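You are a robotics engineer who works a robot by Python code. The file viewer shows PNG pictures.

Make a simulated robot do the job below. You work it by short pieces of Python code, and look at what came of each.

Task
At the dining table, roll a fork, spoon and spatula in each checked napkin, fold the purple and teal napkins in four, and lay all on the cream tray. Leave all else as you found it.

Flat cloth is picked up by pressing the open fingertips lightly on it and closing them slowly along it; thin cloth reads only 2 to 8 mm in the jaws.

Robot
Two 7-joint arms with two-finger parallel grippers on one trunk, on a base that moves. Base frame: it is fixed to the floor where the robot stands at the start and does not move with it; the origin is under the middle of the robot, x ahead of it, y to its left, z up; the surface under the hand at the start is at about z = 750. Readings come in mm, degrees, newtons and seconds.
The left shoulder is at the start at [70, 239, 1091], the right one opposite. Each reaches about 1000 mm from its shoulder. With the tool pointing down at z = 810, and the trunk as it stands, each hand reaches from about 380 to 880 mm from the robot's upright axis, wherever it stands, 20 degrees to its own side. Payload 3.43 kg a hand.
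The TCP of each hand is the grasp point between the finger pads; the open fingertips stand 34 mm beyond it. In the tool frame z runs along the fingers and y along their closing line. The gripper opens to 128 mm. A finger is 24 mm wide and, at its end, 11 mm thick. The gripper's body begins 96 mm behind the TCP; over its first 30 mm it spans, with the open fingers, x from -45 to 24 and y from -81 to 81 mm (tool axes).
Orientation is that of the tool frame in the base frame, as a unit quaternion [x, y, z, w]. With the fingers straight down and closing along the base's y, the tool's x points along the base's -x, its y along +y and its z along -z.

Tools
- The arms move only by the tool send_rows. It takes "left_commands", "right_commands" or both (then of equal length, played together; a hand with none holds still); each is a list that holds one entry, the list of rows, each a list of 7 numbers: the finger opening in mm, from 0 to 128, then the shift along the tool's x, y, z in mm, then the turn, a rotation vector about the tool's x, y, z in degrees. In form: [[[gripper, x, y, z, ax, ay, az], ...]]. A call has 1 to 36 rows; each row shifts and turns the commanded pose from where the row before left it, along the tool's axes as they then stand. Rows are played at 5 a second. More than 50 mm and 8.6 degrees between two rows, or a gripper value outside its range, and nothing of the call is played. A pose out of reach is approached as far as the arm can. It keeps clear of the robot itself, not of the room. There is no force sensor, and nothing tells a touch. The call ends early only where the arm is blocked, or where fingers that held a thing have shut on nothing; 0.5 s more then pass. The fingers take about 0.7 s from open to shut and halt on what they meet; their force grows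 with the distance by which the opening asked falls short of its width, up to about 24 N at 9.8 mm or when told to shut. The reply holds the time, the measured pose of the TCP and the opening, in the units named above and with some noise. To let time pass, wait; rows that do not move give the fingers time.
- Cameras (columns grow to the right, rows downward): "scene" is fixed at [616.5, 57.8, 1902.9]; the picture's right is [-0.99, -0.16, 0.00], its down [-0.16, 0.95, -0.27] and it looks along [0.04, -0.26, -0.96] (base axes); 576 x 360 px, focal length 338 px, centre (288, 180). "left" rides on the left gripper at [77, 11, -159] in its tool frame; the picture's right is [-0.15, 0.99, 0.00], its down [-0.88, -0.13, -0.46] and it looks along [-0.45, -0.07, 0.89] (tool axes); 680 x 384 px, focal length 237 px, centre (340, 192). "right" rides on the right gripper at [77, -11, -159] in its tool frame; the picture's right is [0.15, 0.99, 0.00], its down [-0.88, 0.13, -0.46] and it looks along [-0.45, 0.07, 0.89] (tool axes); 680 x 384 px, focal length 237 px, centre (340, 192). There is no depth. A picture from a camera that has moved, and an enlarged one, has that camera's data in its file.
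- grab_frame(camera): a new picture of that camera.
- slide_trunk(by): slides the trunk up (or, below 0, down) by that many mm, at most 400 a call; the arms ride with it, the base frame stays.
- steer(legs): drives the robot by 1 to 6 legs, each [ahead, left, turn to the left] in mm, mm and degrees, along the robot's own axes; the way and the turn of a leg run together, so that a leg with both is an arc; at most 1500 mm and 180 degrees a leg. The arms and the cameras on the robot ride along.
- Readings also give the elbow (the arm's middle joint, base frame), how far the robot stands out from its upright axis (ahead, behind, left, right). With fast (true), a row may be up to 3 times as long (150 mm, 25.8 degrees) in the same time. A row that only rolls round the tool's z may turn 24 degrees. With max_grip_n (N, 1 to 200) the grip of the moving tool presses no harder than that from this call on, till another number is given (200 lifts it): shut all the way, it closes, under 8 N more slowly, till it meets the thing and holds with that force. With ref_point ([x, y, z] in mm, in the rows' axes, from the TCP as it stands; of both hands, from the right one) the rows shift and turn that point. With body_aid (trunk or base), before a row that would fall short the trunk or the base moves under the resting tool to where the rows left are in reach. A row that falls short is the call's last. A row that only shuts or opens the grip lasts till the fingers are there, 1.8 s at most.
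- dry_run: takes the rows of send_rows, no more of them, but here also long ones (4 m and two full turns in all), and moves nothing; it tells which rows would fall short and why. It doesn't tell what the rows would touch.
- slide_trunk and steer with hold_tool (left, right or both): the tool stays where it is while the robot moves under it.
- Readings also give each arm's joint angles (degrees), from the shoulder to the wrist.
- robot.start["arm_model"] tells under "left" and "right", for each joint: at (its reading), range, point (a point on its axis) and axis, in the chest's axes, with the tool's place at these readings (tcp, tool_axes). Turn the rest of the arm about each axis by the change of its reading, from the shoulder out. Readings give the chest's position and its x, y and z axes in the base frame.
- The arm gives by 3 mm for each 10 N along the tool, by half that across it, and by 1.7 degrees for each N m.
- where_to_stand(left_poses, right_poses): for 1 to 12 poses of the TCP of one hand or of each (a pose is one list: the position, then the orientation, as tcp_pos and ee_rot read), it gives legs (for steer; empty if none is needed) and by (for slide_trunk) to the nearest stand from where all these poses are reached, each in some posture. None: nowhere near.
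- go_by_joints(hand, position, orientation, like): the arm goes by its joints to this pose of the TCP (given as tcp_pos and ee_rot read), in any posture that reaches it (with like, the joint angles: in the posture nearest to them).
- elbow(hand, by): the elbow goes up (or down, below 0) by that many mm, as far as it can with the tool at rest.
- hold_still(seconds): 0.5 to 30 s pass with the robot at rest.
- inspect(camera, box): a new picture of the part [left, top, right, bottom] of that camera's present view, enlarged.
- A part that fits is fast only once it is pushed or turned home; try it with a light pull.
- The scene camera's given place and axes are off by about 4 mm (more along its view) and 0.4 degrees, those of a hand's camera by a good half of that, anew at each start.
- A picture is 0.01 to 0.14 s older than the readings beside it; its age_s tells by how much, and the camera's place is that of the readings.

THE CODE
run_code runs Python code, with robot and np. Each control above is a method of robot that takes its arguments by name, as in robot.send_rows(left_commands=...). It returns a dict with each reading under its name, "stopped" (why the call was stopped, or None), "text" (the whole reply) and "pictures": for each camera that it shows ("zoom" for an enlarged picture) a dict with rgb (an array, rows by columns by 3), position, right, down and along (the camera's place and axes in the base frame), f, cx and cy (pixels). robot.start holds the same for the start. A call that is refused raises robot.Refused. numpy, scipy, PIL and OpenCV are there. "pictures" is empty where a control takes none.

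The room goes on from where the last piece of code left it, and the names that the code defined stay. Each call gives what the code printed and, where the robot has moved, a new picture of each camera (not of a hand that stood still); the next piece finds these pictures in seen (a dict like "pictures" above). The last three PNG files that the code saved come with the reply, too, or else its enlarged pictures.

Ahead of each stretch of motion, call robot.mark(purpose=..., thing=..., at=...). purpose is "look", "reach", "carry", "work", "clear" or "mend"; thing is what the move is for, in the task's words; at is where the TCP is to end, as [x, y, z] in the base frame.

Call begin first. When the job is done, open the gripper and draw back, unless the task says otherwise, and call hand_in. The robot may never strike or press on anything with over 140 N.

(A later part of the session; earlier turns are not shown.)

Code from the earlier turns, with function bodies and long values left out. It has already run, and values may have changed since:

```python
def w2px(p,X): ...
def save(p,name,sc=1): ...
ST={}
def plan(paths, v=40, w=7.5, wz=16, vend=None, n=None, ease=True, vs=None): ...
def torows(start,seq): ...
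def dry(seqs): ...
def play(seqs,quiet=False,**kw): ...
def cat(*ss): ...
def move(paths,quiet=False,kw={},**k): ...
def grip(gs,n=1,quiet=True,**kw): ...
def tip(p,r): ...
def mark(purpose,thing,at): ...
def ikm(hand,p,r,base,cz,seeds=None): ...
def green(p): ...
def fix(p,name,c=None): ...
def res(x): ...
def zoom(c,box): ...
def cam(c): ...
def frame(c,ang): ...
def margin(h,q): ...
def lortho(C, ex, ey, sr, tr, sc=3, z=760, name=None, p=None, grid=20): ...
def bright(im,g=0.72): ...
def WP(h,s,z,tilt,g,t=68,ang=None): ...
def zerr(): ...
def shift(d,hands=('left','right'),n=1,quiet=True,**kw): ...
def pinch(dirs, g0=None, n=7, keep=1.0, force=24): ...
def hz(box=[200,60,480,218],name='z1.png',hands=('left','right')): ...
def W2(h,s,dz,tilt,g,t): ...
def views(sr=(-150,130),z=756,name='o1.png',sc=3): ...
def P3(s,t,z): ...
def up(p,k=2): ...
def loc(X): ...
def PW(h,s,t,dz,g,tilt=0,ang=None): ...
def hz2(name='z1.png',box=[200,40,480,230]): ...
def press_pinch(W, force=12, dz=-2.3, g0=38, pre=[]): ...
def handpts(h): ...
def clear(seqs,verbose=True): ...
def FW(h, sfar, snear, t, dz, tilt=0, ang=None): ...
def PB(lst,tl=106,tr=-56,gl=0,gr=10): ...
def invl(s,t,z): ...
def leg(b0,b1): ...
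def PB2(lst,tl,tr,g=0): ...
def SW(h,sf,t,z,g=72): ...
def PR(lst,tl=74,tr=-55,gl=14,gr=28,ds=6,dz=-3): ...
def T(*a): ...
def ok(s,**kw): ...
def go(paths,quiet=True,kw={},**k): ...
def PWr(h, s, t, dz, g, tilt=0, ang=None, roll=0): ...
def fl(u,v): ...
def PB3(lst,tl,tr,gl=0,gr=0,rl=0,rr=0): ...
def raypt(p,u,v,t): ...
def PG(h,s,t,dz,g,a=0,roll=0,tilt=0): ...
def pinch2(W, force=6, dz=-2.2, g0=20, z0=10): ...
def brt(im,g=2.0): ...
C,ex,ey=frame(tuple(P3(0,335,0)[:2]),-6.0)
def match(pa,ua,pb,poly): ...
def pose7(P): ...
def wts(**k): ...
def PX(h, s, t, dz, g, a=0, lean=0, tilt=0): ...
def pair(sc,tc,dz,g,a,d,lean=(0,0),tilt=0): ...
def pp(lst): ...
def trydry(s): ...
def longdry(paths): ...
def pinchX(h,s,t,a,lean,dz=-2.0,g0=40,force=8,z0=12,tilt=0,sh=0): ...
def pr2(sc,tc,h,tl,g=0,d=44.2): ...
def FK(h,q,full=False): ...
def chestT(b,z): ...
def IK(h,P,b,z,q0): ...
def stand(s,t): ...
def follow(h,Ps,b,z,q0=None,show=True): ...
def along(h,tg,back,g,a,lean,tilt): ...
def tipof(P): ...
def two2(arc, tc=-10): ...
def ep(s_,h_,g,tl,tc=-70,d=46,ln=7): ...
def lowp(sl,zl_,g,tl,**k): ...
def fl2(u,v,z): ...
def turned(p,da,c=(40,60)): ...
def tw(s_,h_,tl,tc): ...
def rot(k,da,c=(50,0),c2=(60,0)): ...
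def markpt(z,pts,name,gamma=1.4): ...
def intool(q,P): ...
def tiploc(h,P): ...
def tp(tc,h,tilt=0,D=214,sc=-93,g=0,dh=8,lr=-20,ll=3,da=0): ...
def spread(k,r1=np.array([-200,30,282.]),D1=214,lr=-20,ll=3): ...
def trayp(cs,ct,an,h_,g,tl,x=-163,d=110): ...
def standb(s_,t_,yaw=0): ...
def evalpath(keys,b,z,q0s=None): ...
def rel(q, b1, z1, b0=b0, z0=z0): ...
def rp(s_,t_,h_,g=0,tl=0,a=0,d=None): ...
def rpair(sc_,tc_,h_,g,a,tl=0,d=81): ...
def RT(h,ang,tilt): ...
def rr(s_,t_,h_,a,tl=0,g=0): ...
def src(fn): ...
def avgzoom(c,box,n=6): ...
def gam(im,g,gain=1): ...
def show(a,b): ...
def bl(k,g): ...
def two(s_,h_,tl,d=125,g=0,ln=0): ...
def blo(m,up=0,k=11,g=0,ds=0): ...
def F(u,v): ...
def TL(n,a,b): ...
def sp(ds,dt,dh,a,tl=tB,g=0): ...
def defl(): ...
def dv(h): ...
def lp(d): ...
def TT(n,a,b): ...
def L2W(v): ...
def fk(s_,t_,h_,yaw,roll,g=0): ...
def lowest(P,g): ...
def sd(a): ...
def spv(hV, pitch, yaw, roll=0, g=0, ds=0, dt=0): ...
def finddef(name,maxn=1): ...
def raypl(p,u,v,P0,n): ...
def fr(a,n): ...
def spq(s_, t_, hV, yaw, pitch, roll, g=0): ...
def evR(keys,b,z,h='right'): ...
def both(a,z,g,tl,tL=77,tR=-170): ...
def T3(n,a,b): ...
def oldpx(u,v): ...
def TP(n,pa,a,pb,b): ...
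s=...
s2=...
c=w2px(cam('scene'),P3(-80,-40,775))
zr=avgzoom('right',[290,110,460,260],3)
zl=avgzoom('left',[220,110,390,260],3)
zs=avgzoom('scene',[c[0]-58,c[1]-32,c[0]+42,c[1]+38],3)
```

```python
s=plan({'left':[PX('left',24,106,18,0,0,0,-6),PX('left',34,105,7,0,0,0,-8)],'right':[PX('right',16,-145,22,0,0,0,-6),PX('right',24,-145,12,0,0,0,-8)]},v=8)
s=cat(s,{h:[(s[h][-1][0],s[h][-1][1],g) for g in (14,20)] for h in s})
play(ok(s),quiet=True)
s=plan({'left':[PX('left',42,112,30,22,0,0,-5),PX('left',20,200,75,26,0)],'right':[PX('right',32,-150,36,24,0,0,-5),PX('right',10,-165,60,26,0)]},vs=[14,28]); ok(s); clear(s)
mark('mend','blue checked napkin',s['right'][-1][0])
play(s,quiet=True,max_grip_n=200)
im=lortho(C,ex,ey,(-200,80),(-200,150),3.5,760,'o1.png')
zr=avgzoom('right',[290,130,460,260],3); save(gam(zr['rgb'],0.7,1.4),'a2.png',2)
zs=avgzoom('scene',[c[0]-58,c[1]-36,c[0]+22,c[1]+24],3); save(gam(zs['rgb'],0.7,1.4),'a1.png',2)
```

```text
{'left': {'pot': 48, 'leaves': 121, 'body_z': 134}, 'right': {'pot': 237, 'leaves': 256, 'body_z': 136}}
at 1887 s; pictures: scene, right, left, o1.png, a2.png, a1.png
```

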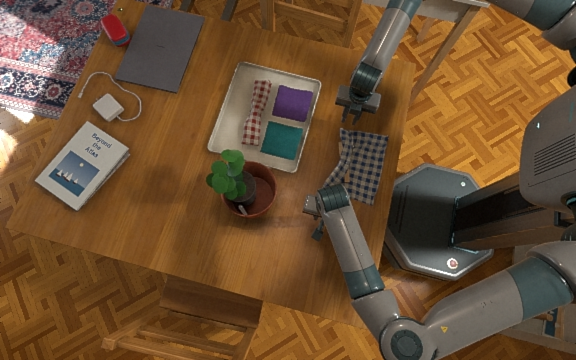

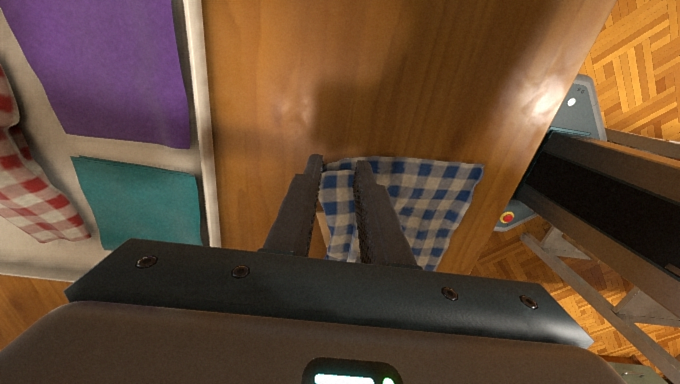

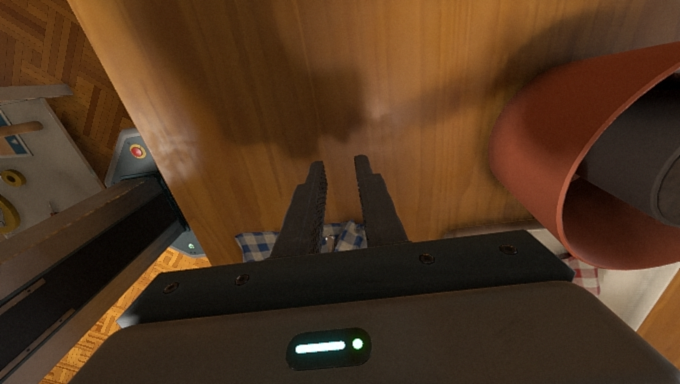

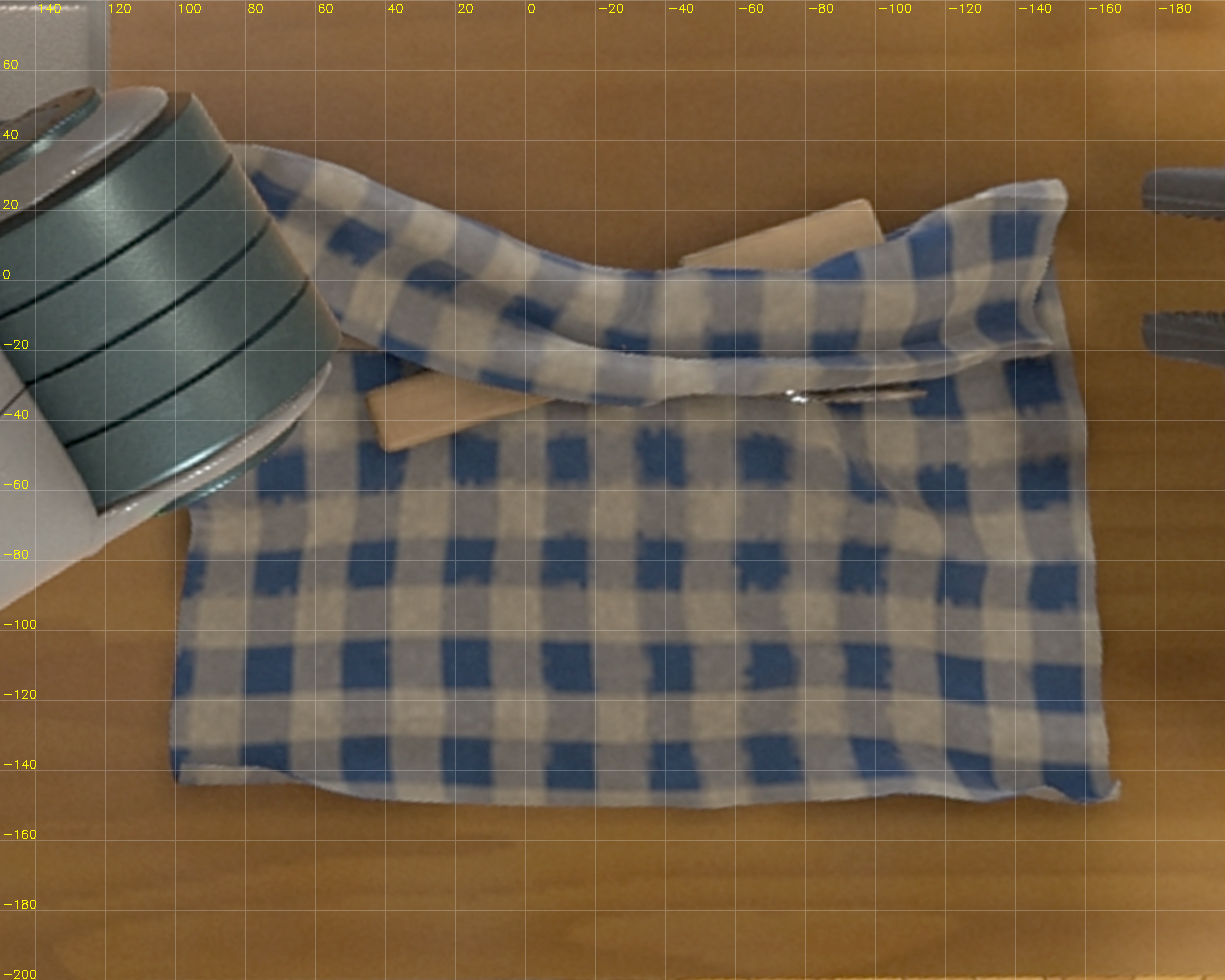

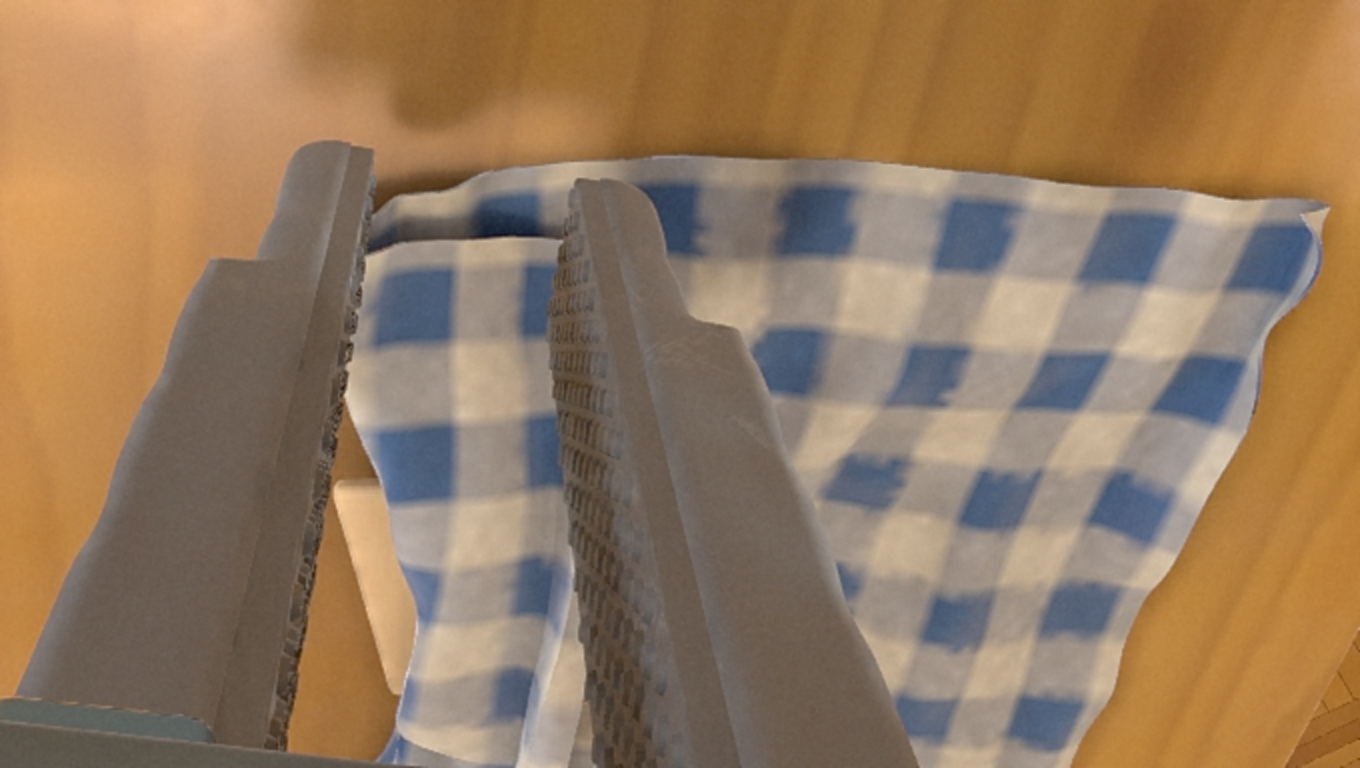

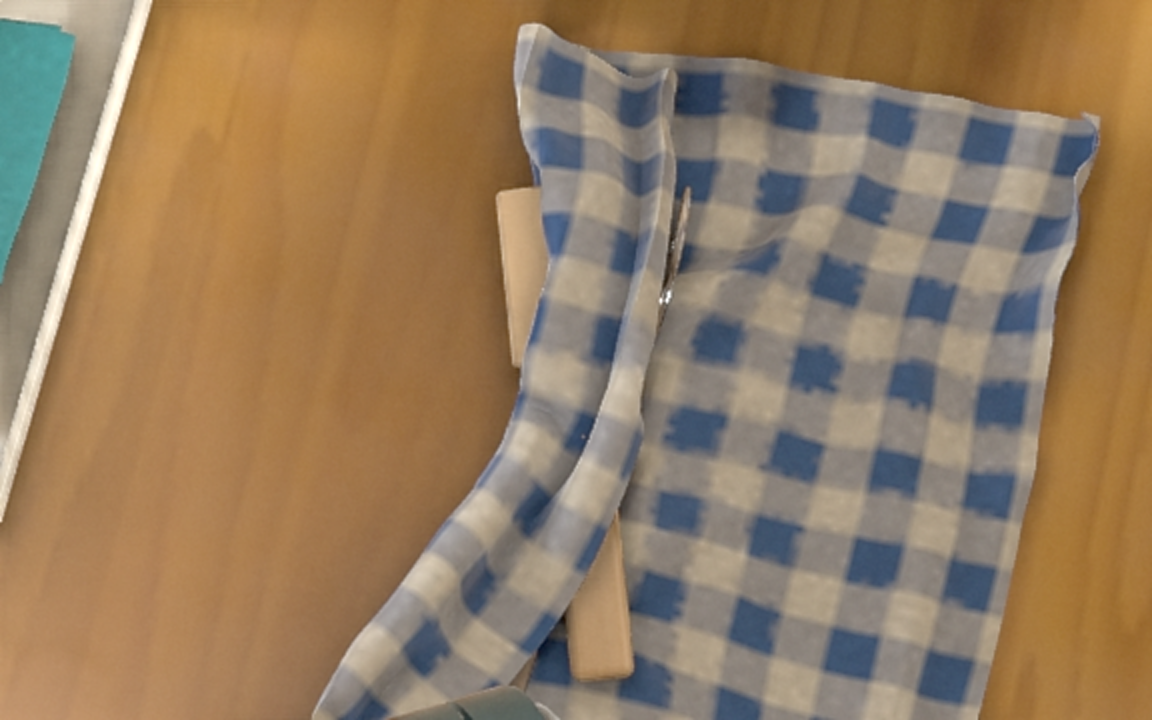

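```python
zl0=avgzoom('left',[300,205,390,256],3); zr0=zr; zs0=zs
s=plan({'left':[PX('left',6,130,62,26,0),PX('left',-2,98,50,26,0)],'right':[PX('right',0,-152,54,26,0),PX('right',-12,-138,48,26,0)]},vs=[28,18]); ok(s)
play(s,quiet=True)
zr=avgzoom('right',[260,110,430,260],3); save(gam(zr['rgb'],0.7,1.4),'a2.png',2)
zl=avgzoom('left',[260,110,430,260],3); save(gam(zl['rgb'],0.65,1.5),'a3.png',2); save(gam(zl0['rgb'],0.65,1.5),'a1.png',2)
```

```text
at 1888 s; pictures: scene, right, left, a2.png, a3.png, a1.png
```

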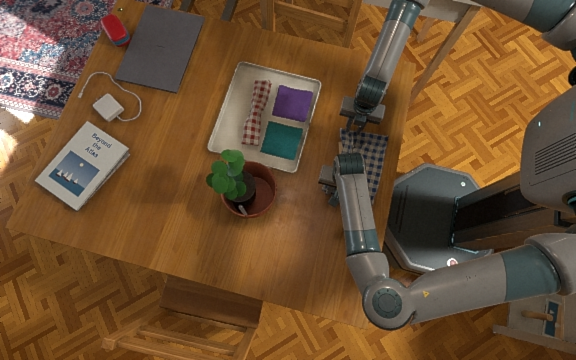

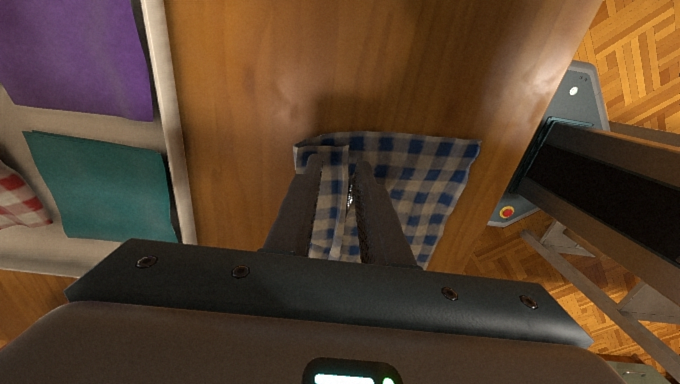

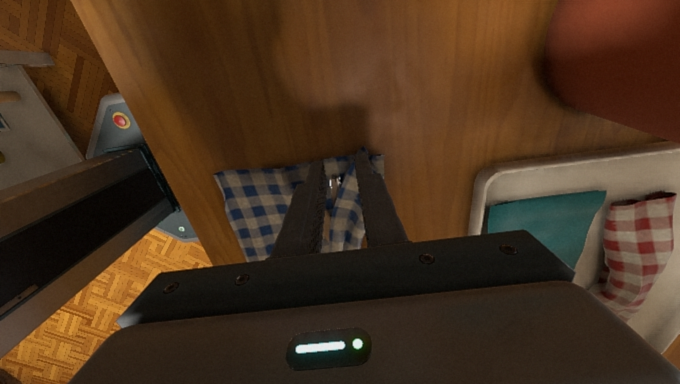

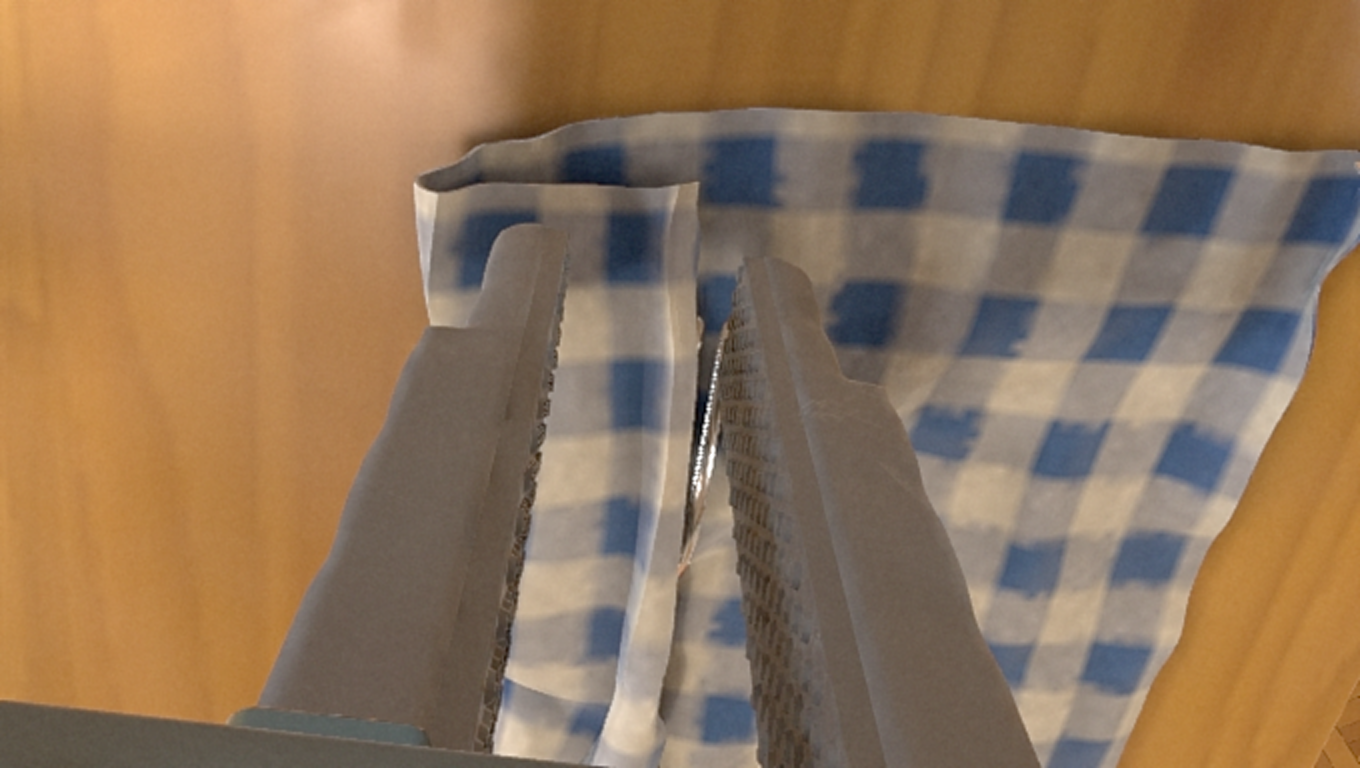

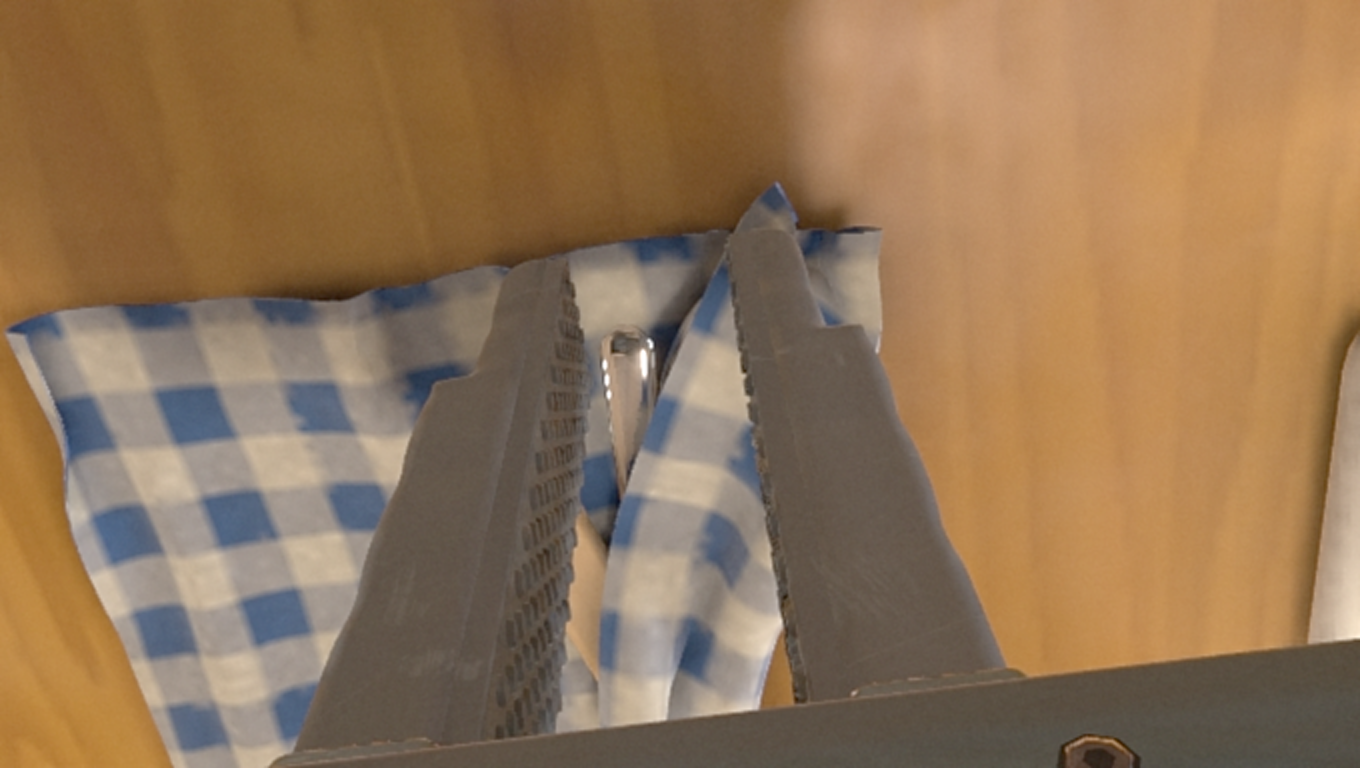

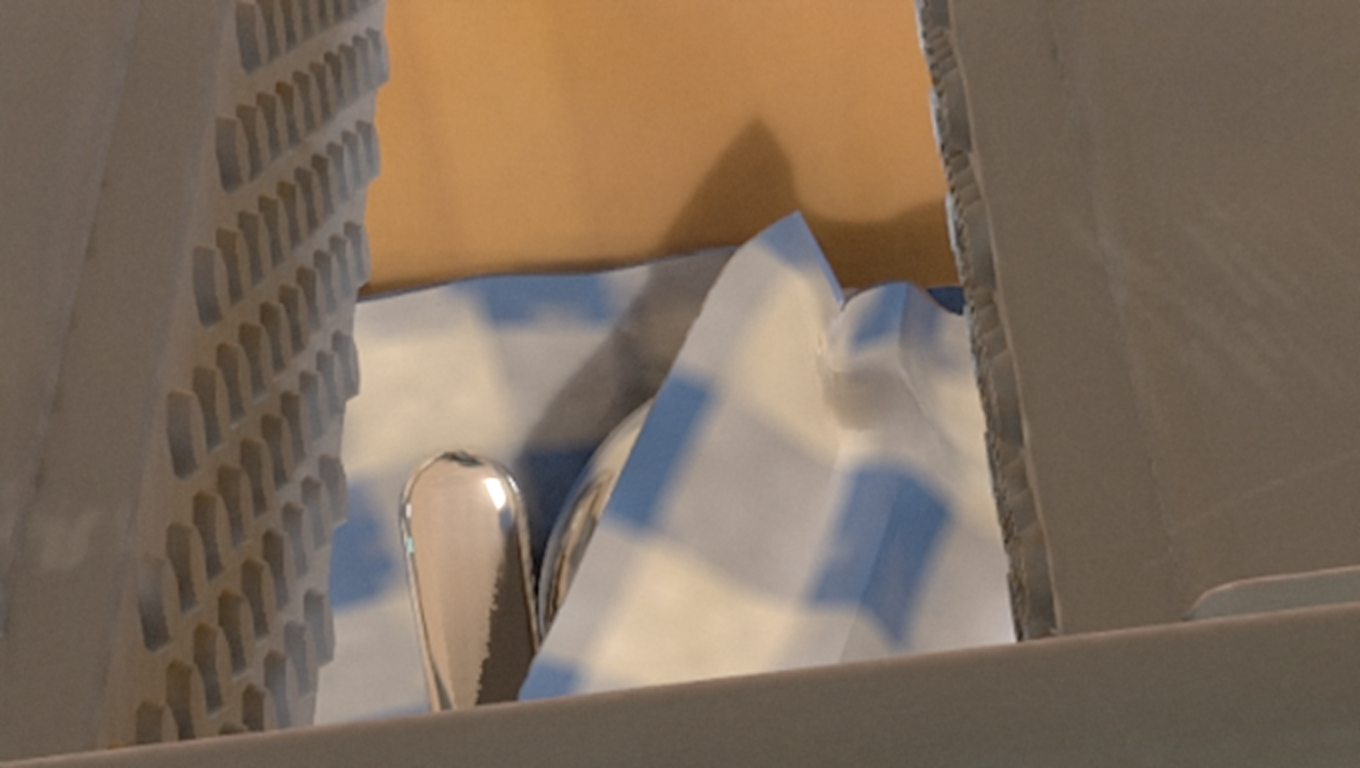

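```python
TP('L corner',zl0,(798,211),zl,(778,182)); TP('L edge sq',zl0,(672,372),zl,(722,265)); TP('fork end',zl0,(458,452),zl,(628,326)); TP('L sq corner2',zl0,(603,518),zl,(690,328))
TP('R corner',zs0,(674,70),zr,(699,182)); TP('R far fold',zs0,(528,25),zr,(418,183)); TP('R lip root',zs0,(640,80),zr,(660,190)); TP('tine',zs0,(689,187),zr,(730,322))
TP('blade far tip',zs0,(497,192),zr0,(335,483)); TP('blade far root',zs0,(513,365),zr0,(392,692))
```

```text
L corner [ 23.6 106.7  15.4] [0.3 0.3]
L edge sq [10.6 91.4 14.9] [0.4 0.4]
fork end [-11.4  75.8   1.7] [0.6 0.6]
L sq corner2 [ 2.8 81.2 20.9] [0.2 0.2]
R corner [ -19.8 -150.2   11. ] [0.1 0.1]
R far fold [  28.6 -146.4   25.6] [1.4 1.4]
R lip root [ -12.  -146.3    6.6] [1.2 1.2]
tine [-3.280e+01 -1.187e+02  1.000e-01] [0.6 0.6]
blade far tip [ 24.5 -94.   18.1] [0.8 0.8]
blade far root [  7.2 -42.4  15.4] [0.6 0.6]
at 1888 s; pictures: none, as the robot has not moved
```

```python
s=plan({'left':[PX('left',21,104,22,24,0),PX('left',21,104,4.5,24,0)],'right':[PX('right',-14,-141,22,24,0),PX('right',-14,-141,3.5,24,0)]},vs=[20,7])
s2={'left':[PX('left',21,104,4.5,g,0) for g in (19,13,7,0,0)],'right':[PX('right',-14,-141,3.5,g,0) for g in (19,13,7,0,0)]}
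mark('mend','blue checked napkin',s['left'][-1][0])
play(ok(cat(s,s2)),quiet=True,max_grip_n=8); print(ST['left_opening'],ST['right_opening'],zerr())
if min(ST['left_opening'],ST['right_opening'])>1.2:
    s=plan({'left':[PX('left',24,102,30,0,0),PX('left',40,100,52,0,0,0,-3),PX('left',62,99,44,0,0,0,-6),PX('left',76,99,24,0,0,0,-8)],
            'right':[PX('right',-6,-141,36,0,0),PX('right',24,-142,60,0,0,0,-3),PX('right',58,-142,50,0,0,0,-6),PX('right',78,-142,26,0,0,0,-8)]},v=12); ok(s); cl=clear(s); assert cl['left']['pot']>12
    play(s,quiet=True); print(ST['left_opening'],ST['right_opening'])
im=lortho(C,ex,ey,(-170,110),(-200,150),3.5,760,'o1.png')
zr=avgzoom('right',[290,130,480,260],3); save(gam(zr['rgb'],0.7,1.4),'a2.png',2)
zl=avgzoom('left',[200,130,390,260],3); save(gam(zl['rgb'],0.65,1.5),'a3.png',2)
```

```text
2.3 2.3 {'left': (np.float64(756.7), np.float64(0.7)), 'right': (np.float64(750.9), np.float64(-0.8))}
{'left': {'pot': 26, 'leaves': 81, 'body_z': 141}, 'right': {'pot': 215, 'leaves': 228, 'body_z': 138}}
2.3 2.3
at 1895 s; pictures: scene, right, left, o1.png, a2.png, a3.png
```

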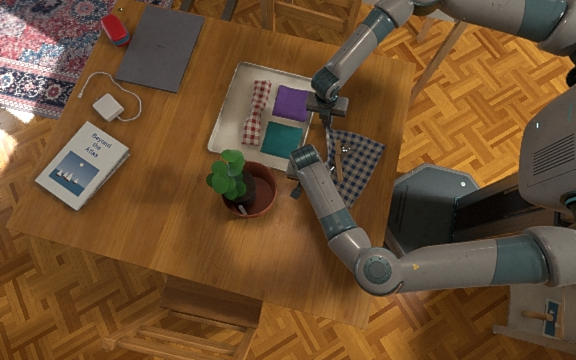

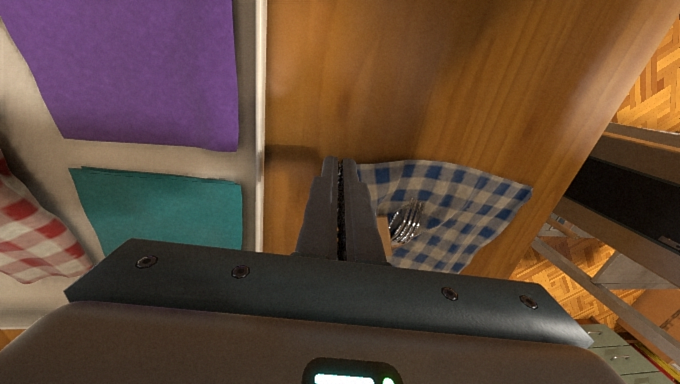

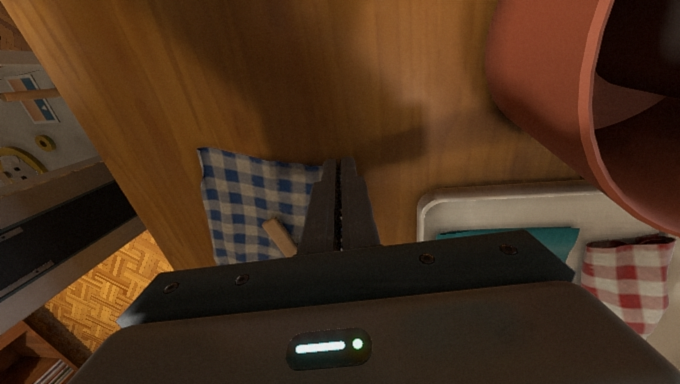

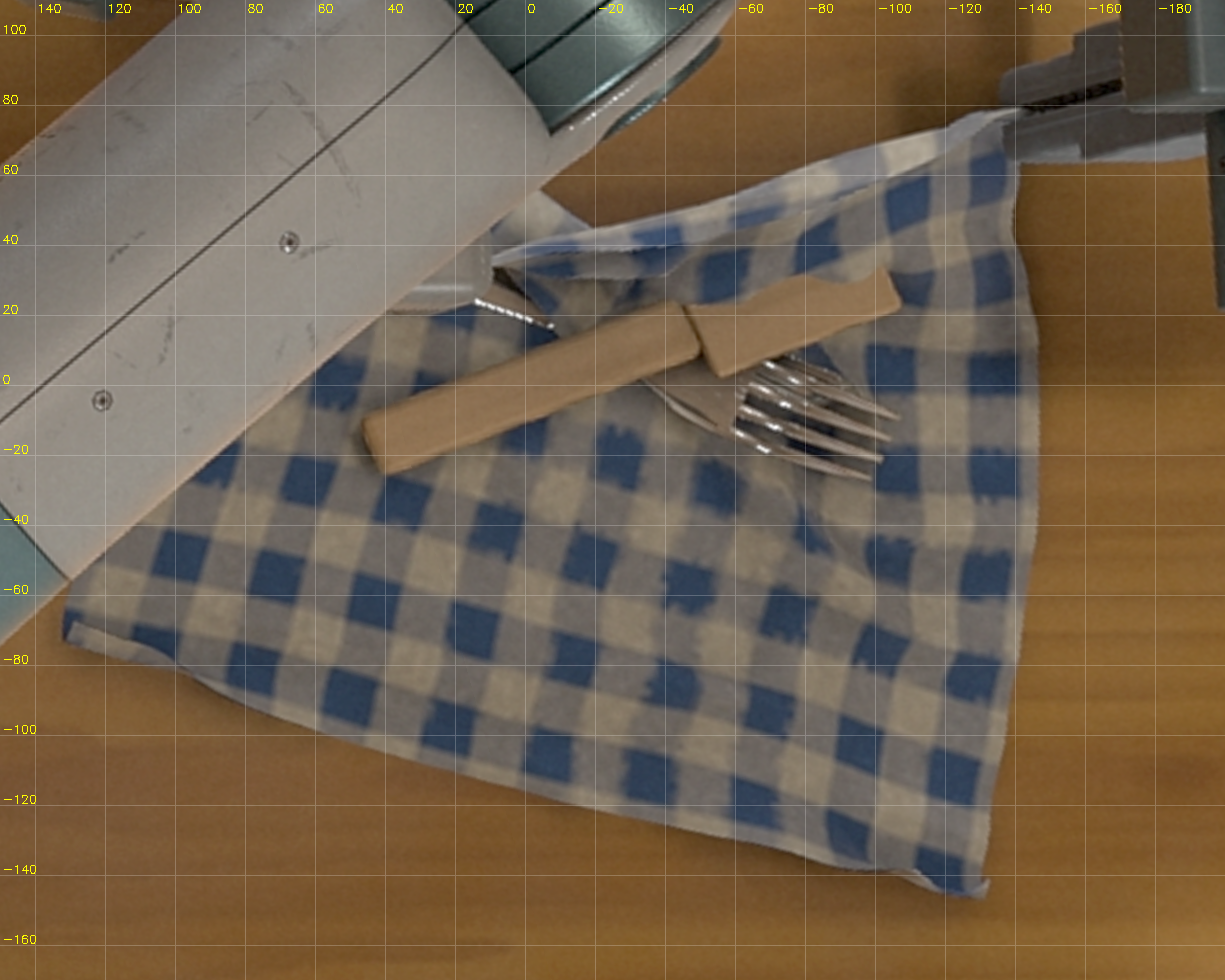

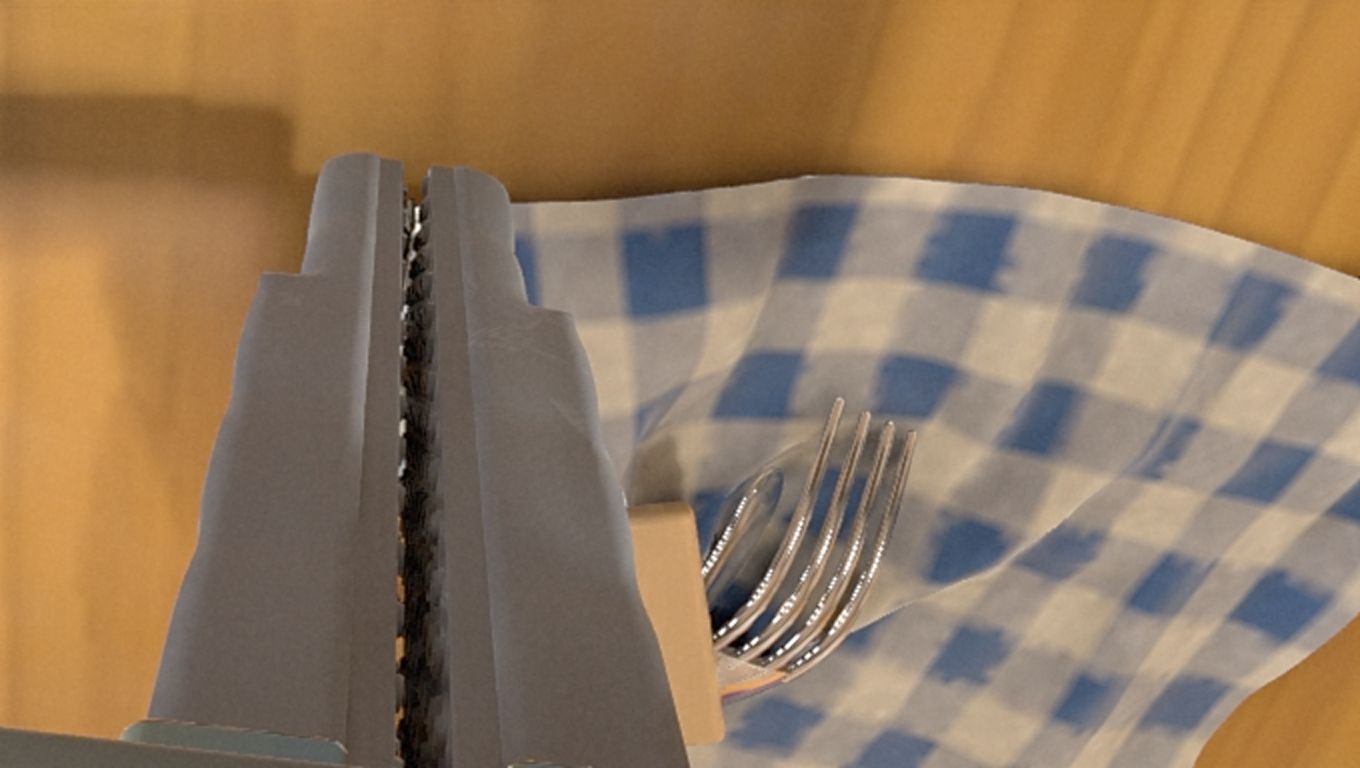

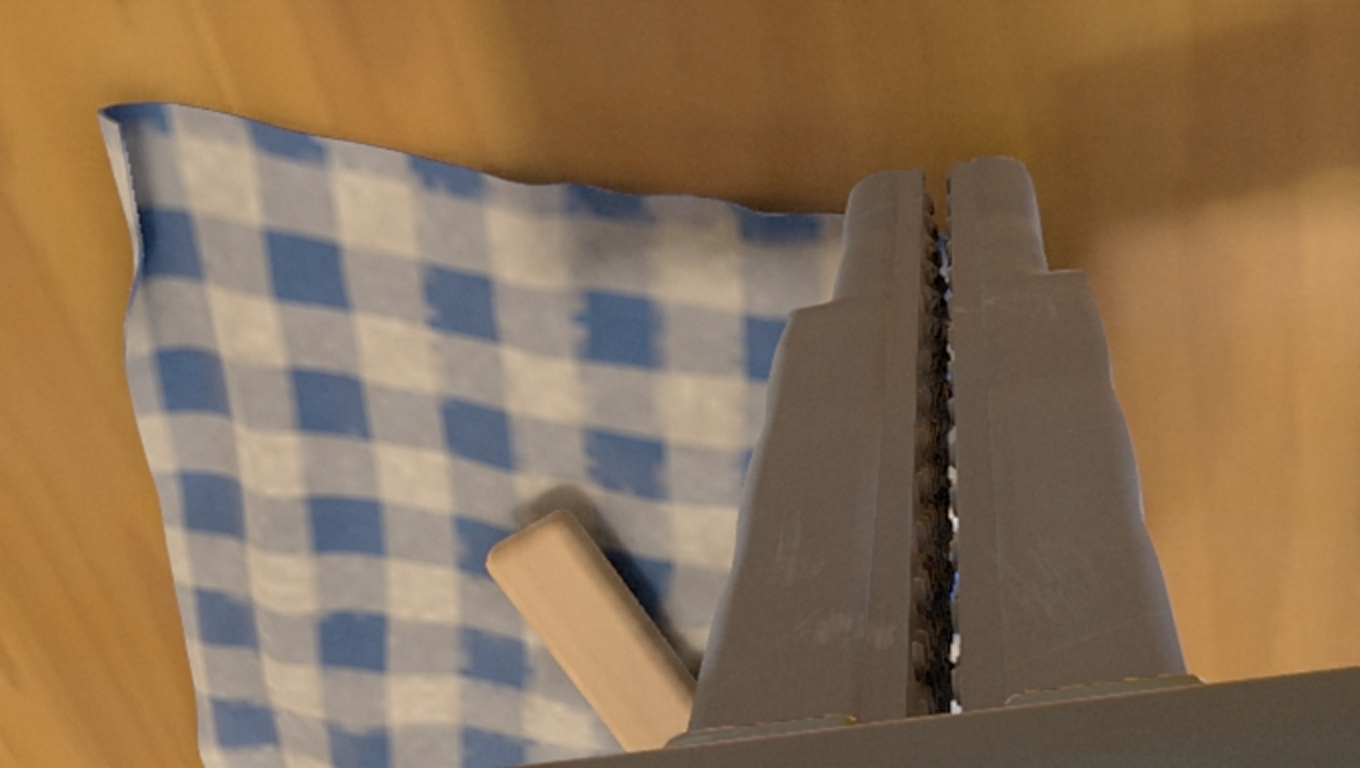

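```python
s=plan({'left':[PX('left',80,99,8,0,0,0,-6)],'right':[PX('right',80,-142,20,0,0,0,-8)]},v=8)
s=cat(s,{'left':[(s['left'][-1][0],s['left'][-1][1],g) for g in (14,20)],'right':[s['right'][-1]]*2})
play(ok(s),quiet=True)
s=plan({'left':[PX('left',80,98,40,24,2,0,-3),PX('left',30,55,62,28,12),PX('left',-8,21,50,29,19)]},vs=[16,26,18]); ok(s); clear(s)
mark('mend','spatula',PX('left',-9,20,4,29,19)[0])
play(s,quiet=True)
zl=avgzoom('left',[250,90,470,260],3); save(gam(zl['rgb'],0.65,1.5),'a3.png',2)
c=w2px(cam('scene'),P3(20,0,765))
zs=avgzoom('scene',[c[0]-48,c[1]-35,c[0]+48,c[1]+35],3); save(gam(zs['rgb'],0.7,1.4),'a1.png',2)
im=lortho(C,ex,ey,(-60,110),(-120,140),4.5,760,'o1.png',p=cam('left'),grid=10)
```

```text
{'left': {'pot': 24, 'leaves': 85, 'body_z': 140}}
at 1899 s; pictures: scene, right, left, a3.png, a1.png, o1.png
```

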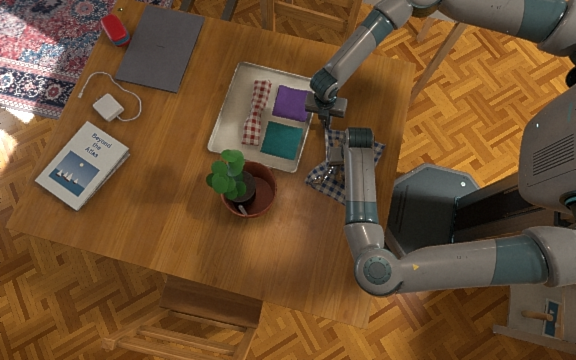

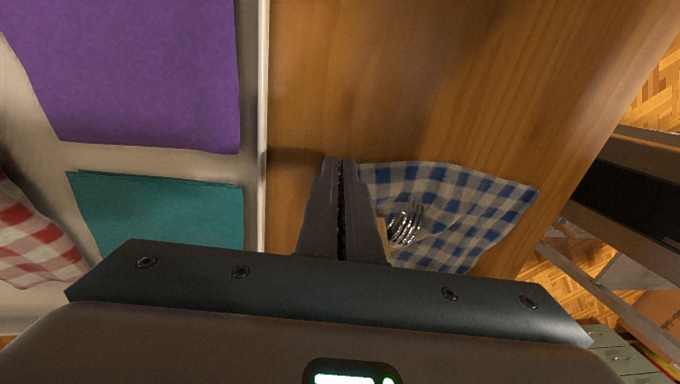

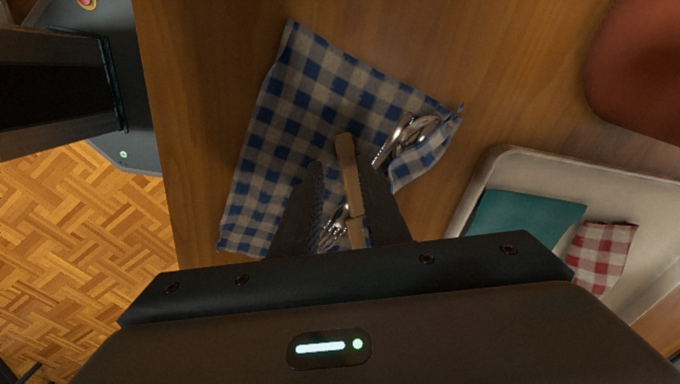

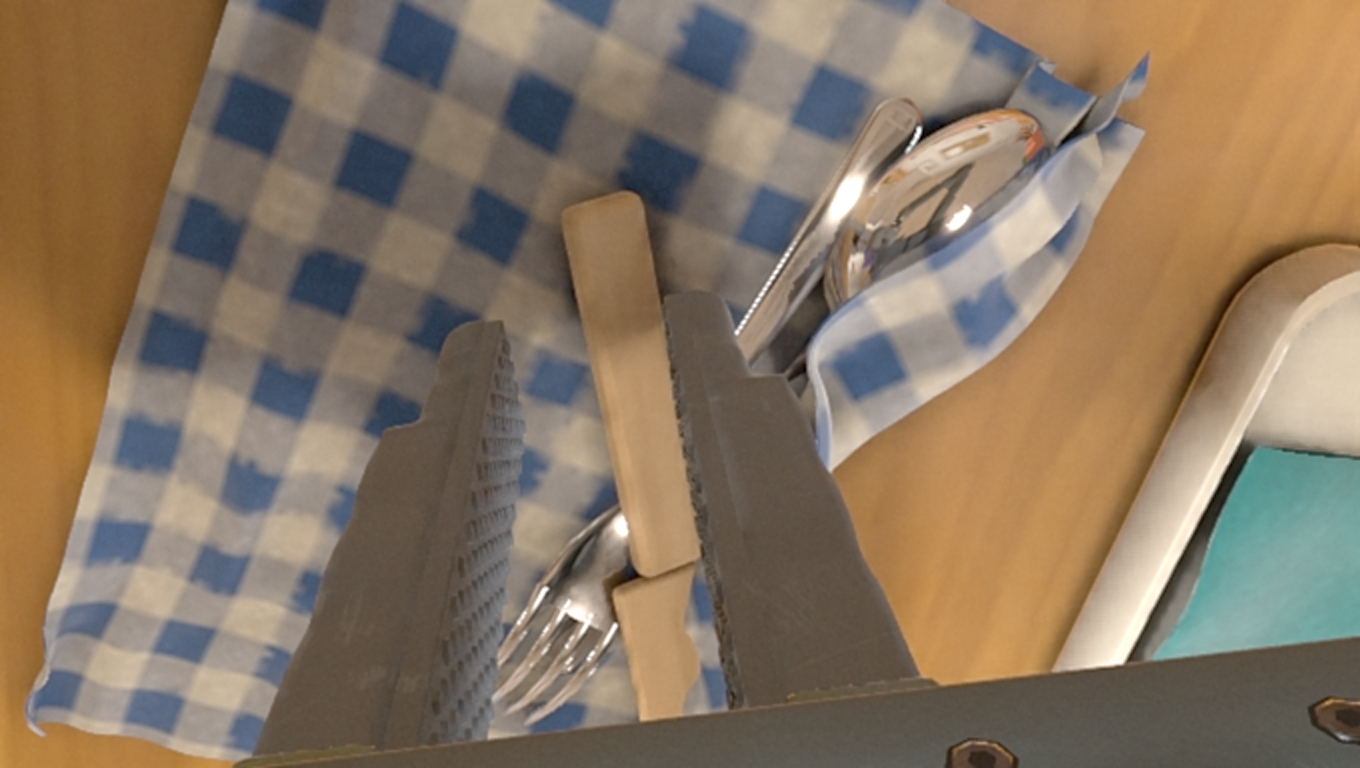

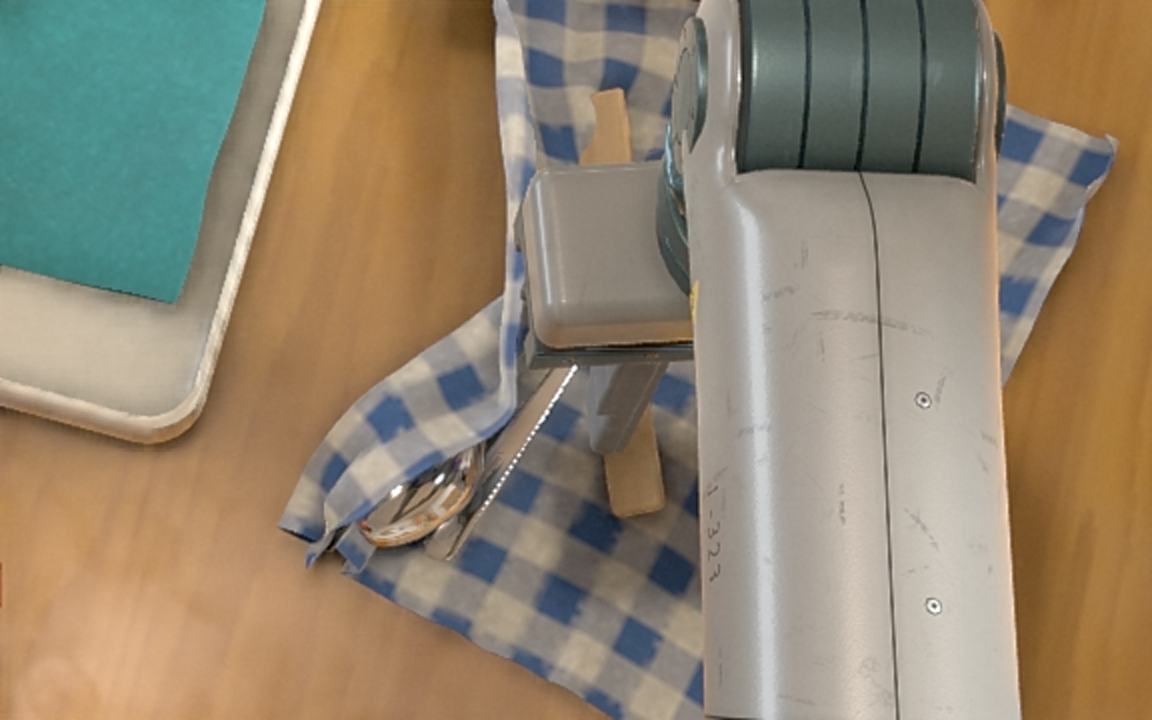

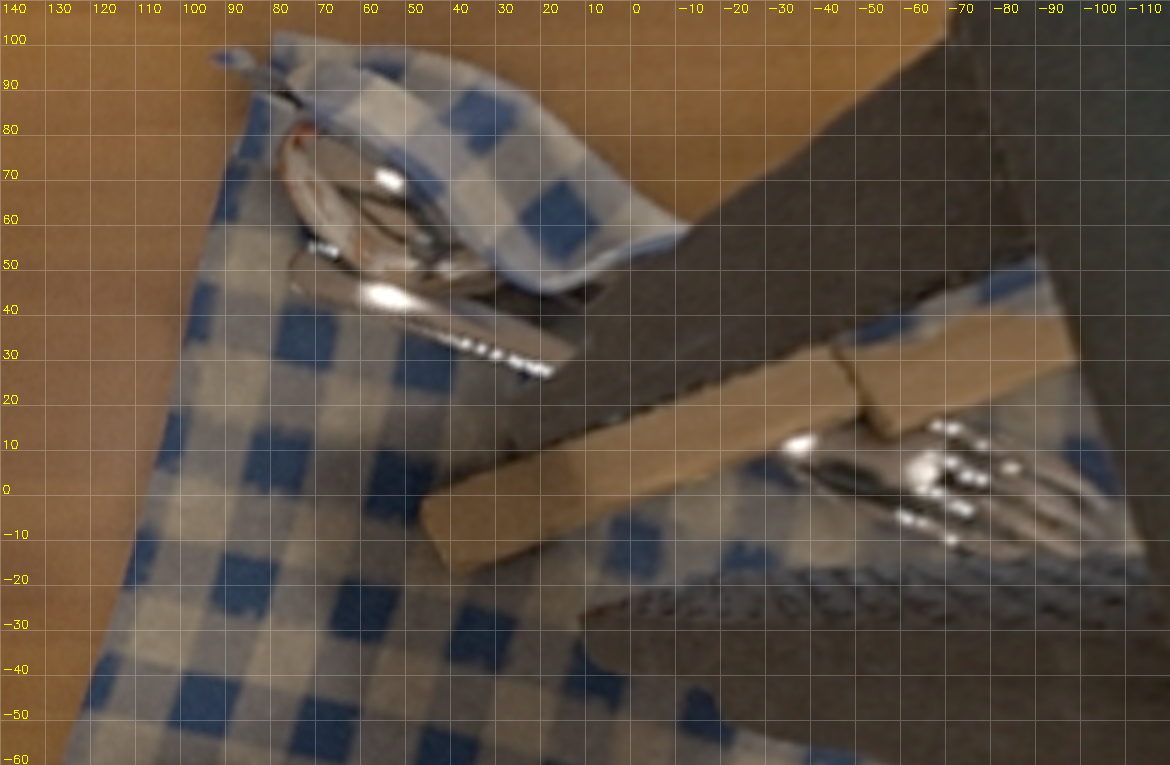

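```python
s=plan({'left':[PX('left',1,18,24,30,20.5),PX('left',1,18,4.5,30,20.5)]},vs=[16,7])
s2={'left':[PX('left',1,18,4.5,g,20.5) for g in (23,14,0,0)]}
play(ok(cat(s,s2)),quiet=True,max_grip_n=16); print(ST['left_opening'],zerr())
if 14<ST['left_opening']<21:
    mark('mend','spatula',PX('left',-70,250,2,0,0)[0])
    s=plan({'left':[PX('left',-8,16,10,0,19),PX('left',-34,12,22,0,14),PX('left',-50,20,42,0,10)]},vs=[5,8,12]); ok(s)
    play(s,quiet=True); print(ST['left_opening'],ST['right_opening']); defl()
zl=avgzoom('left',[250,90,470,260],3); save(gam(zl['rgb'],0.65,1.5),'a3.png',2)
zr=avgzoom('right',[290,130,480,260],3); save(gam(zr['rgb'],0.7,1.4),'a2.png',2)
zs=avgzoom('scene',[c[0]-48,c[1]-40,c[0]+48,c[1]+30],3); save(gam(zs['rgb'],0.7,1.4),'a1.png',2)
```

```text
19.1 {'left': (np.float64(757.2), np.float64(1.2)), 'right': (np.float64(767.2), np.float64(-0.7))}
19.1 2.3
left defl s,t,z [-0.5  0.3  0.5] rot [-0.08 -0.08  0.21]
right defl s,t,z [ 0.2  0.6 -0.7] rot [ 0.05 -0.37  0.06]
at 1906 s; pictures: scene, left, a3.png, a2.png, a1.png
```

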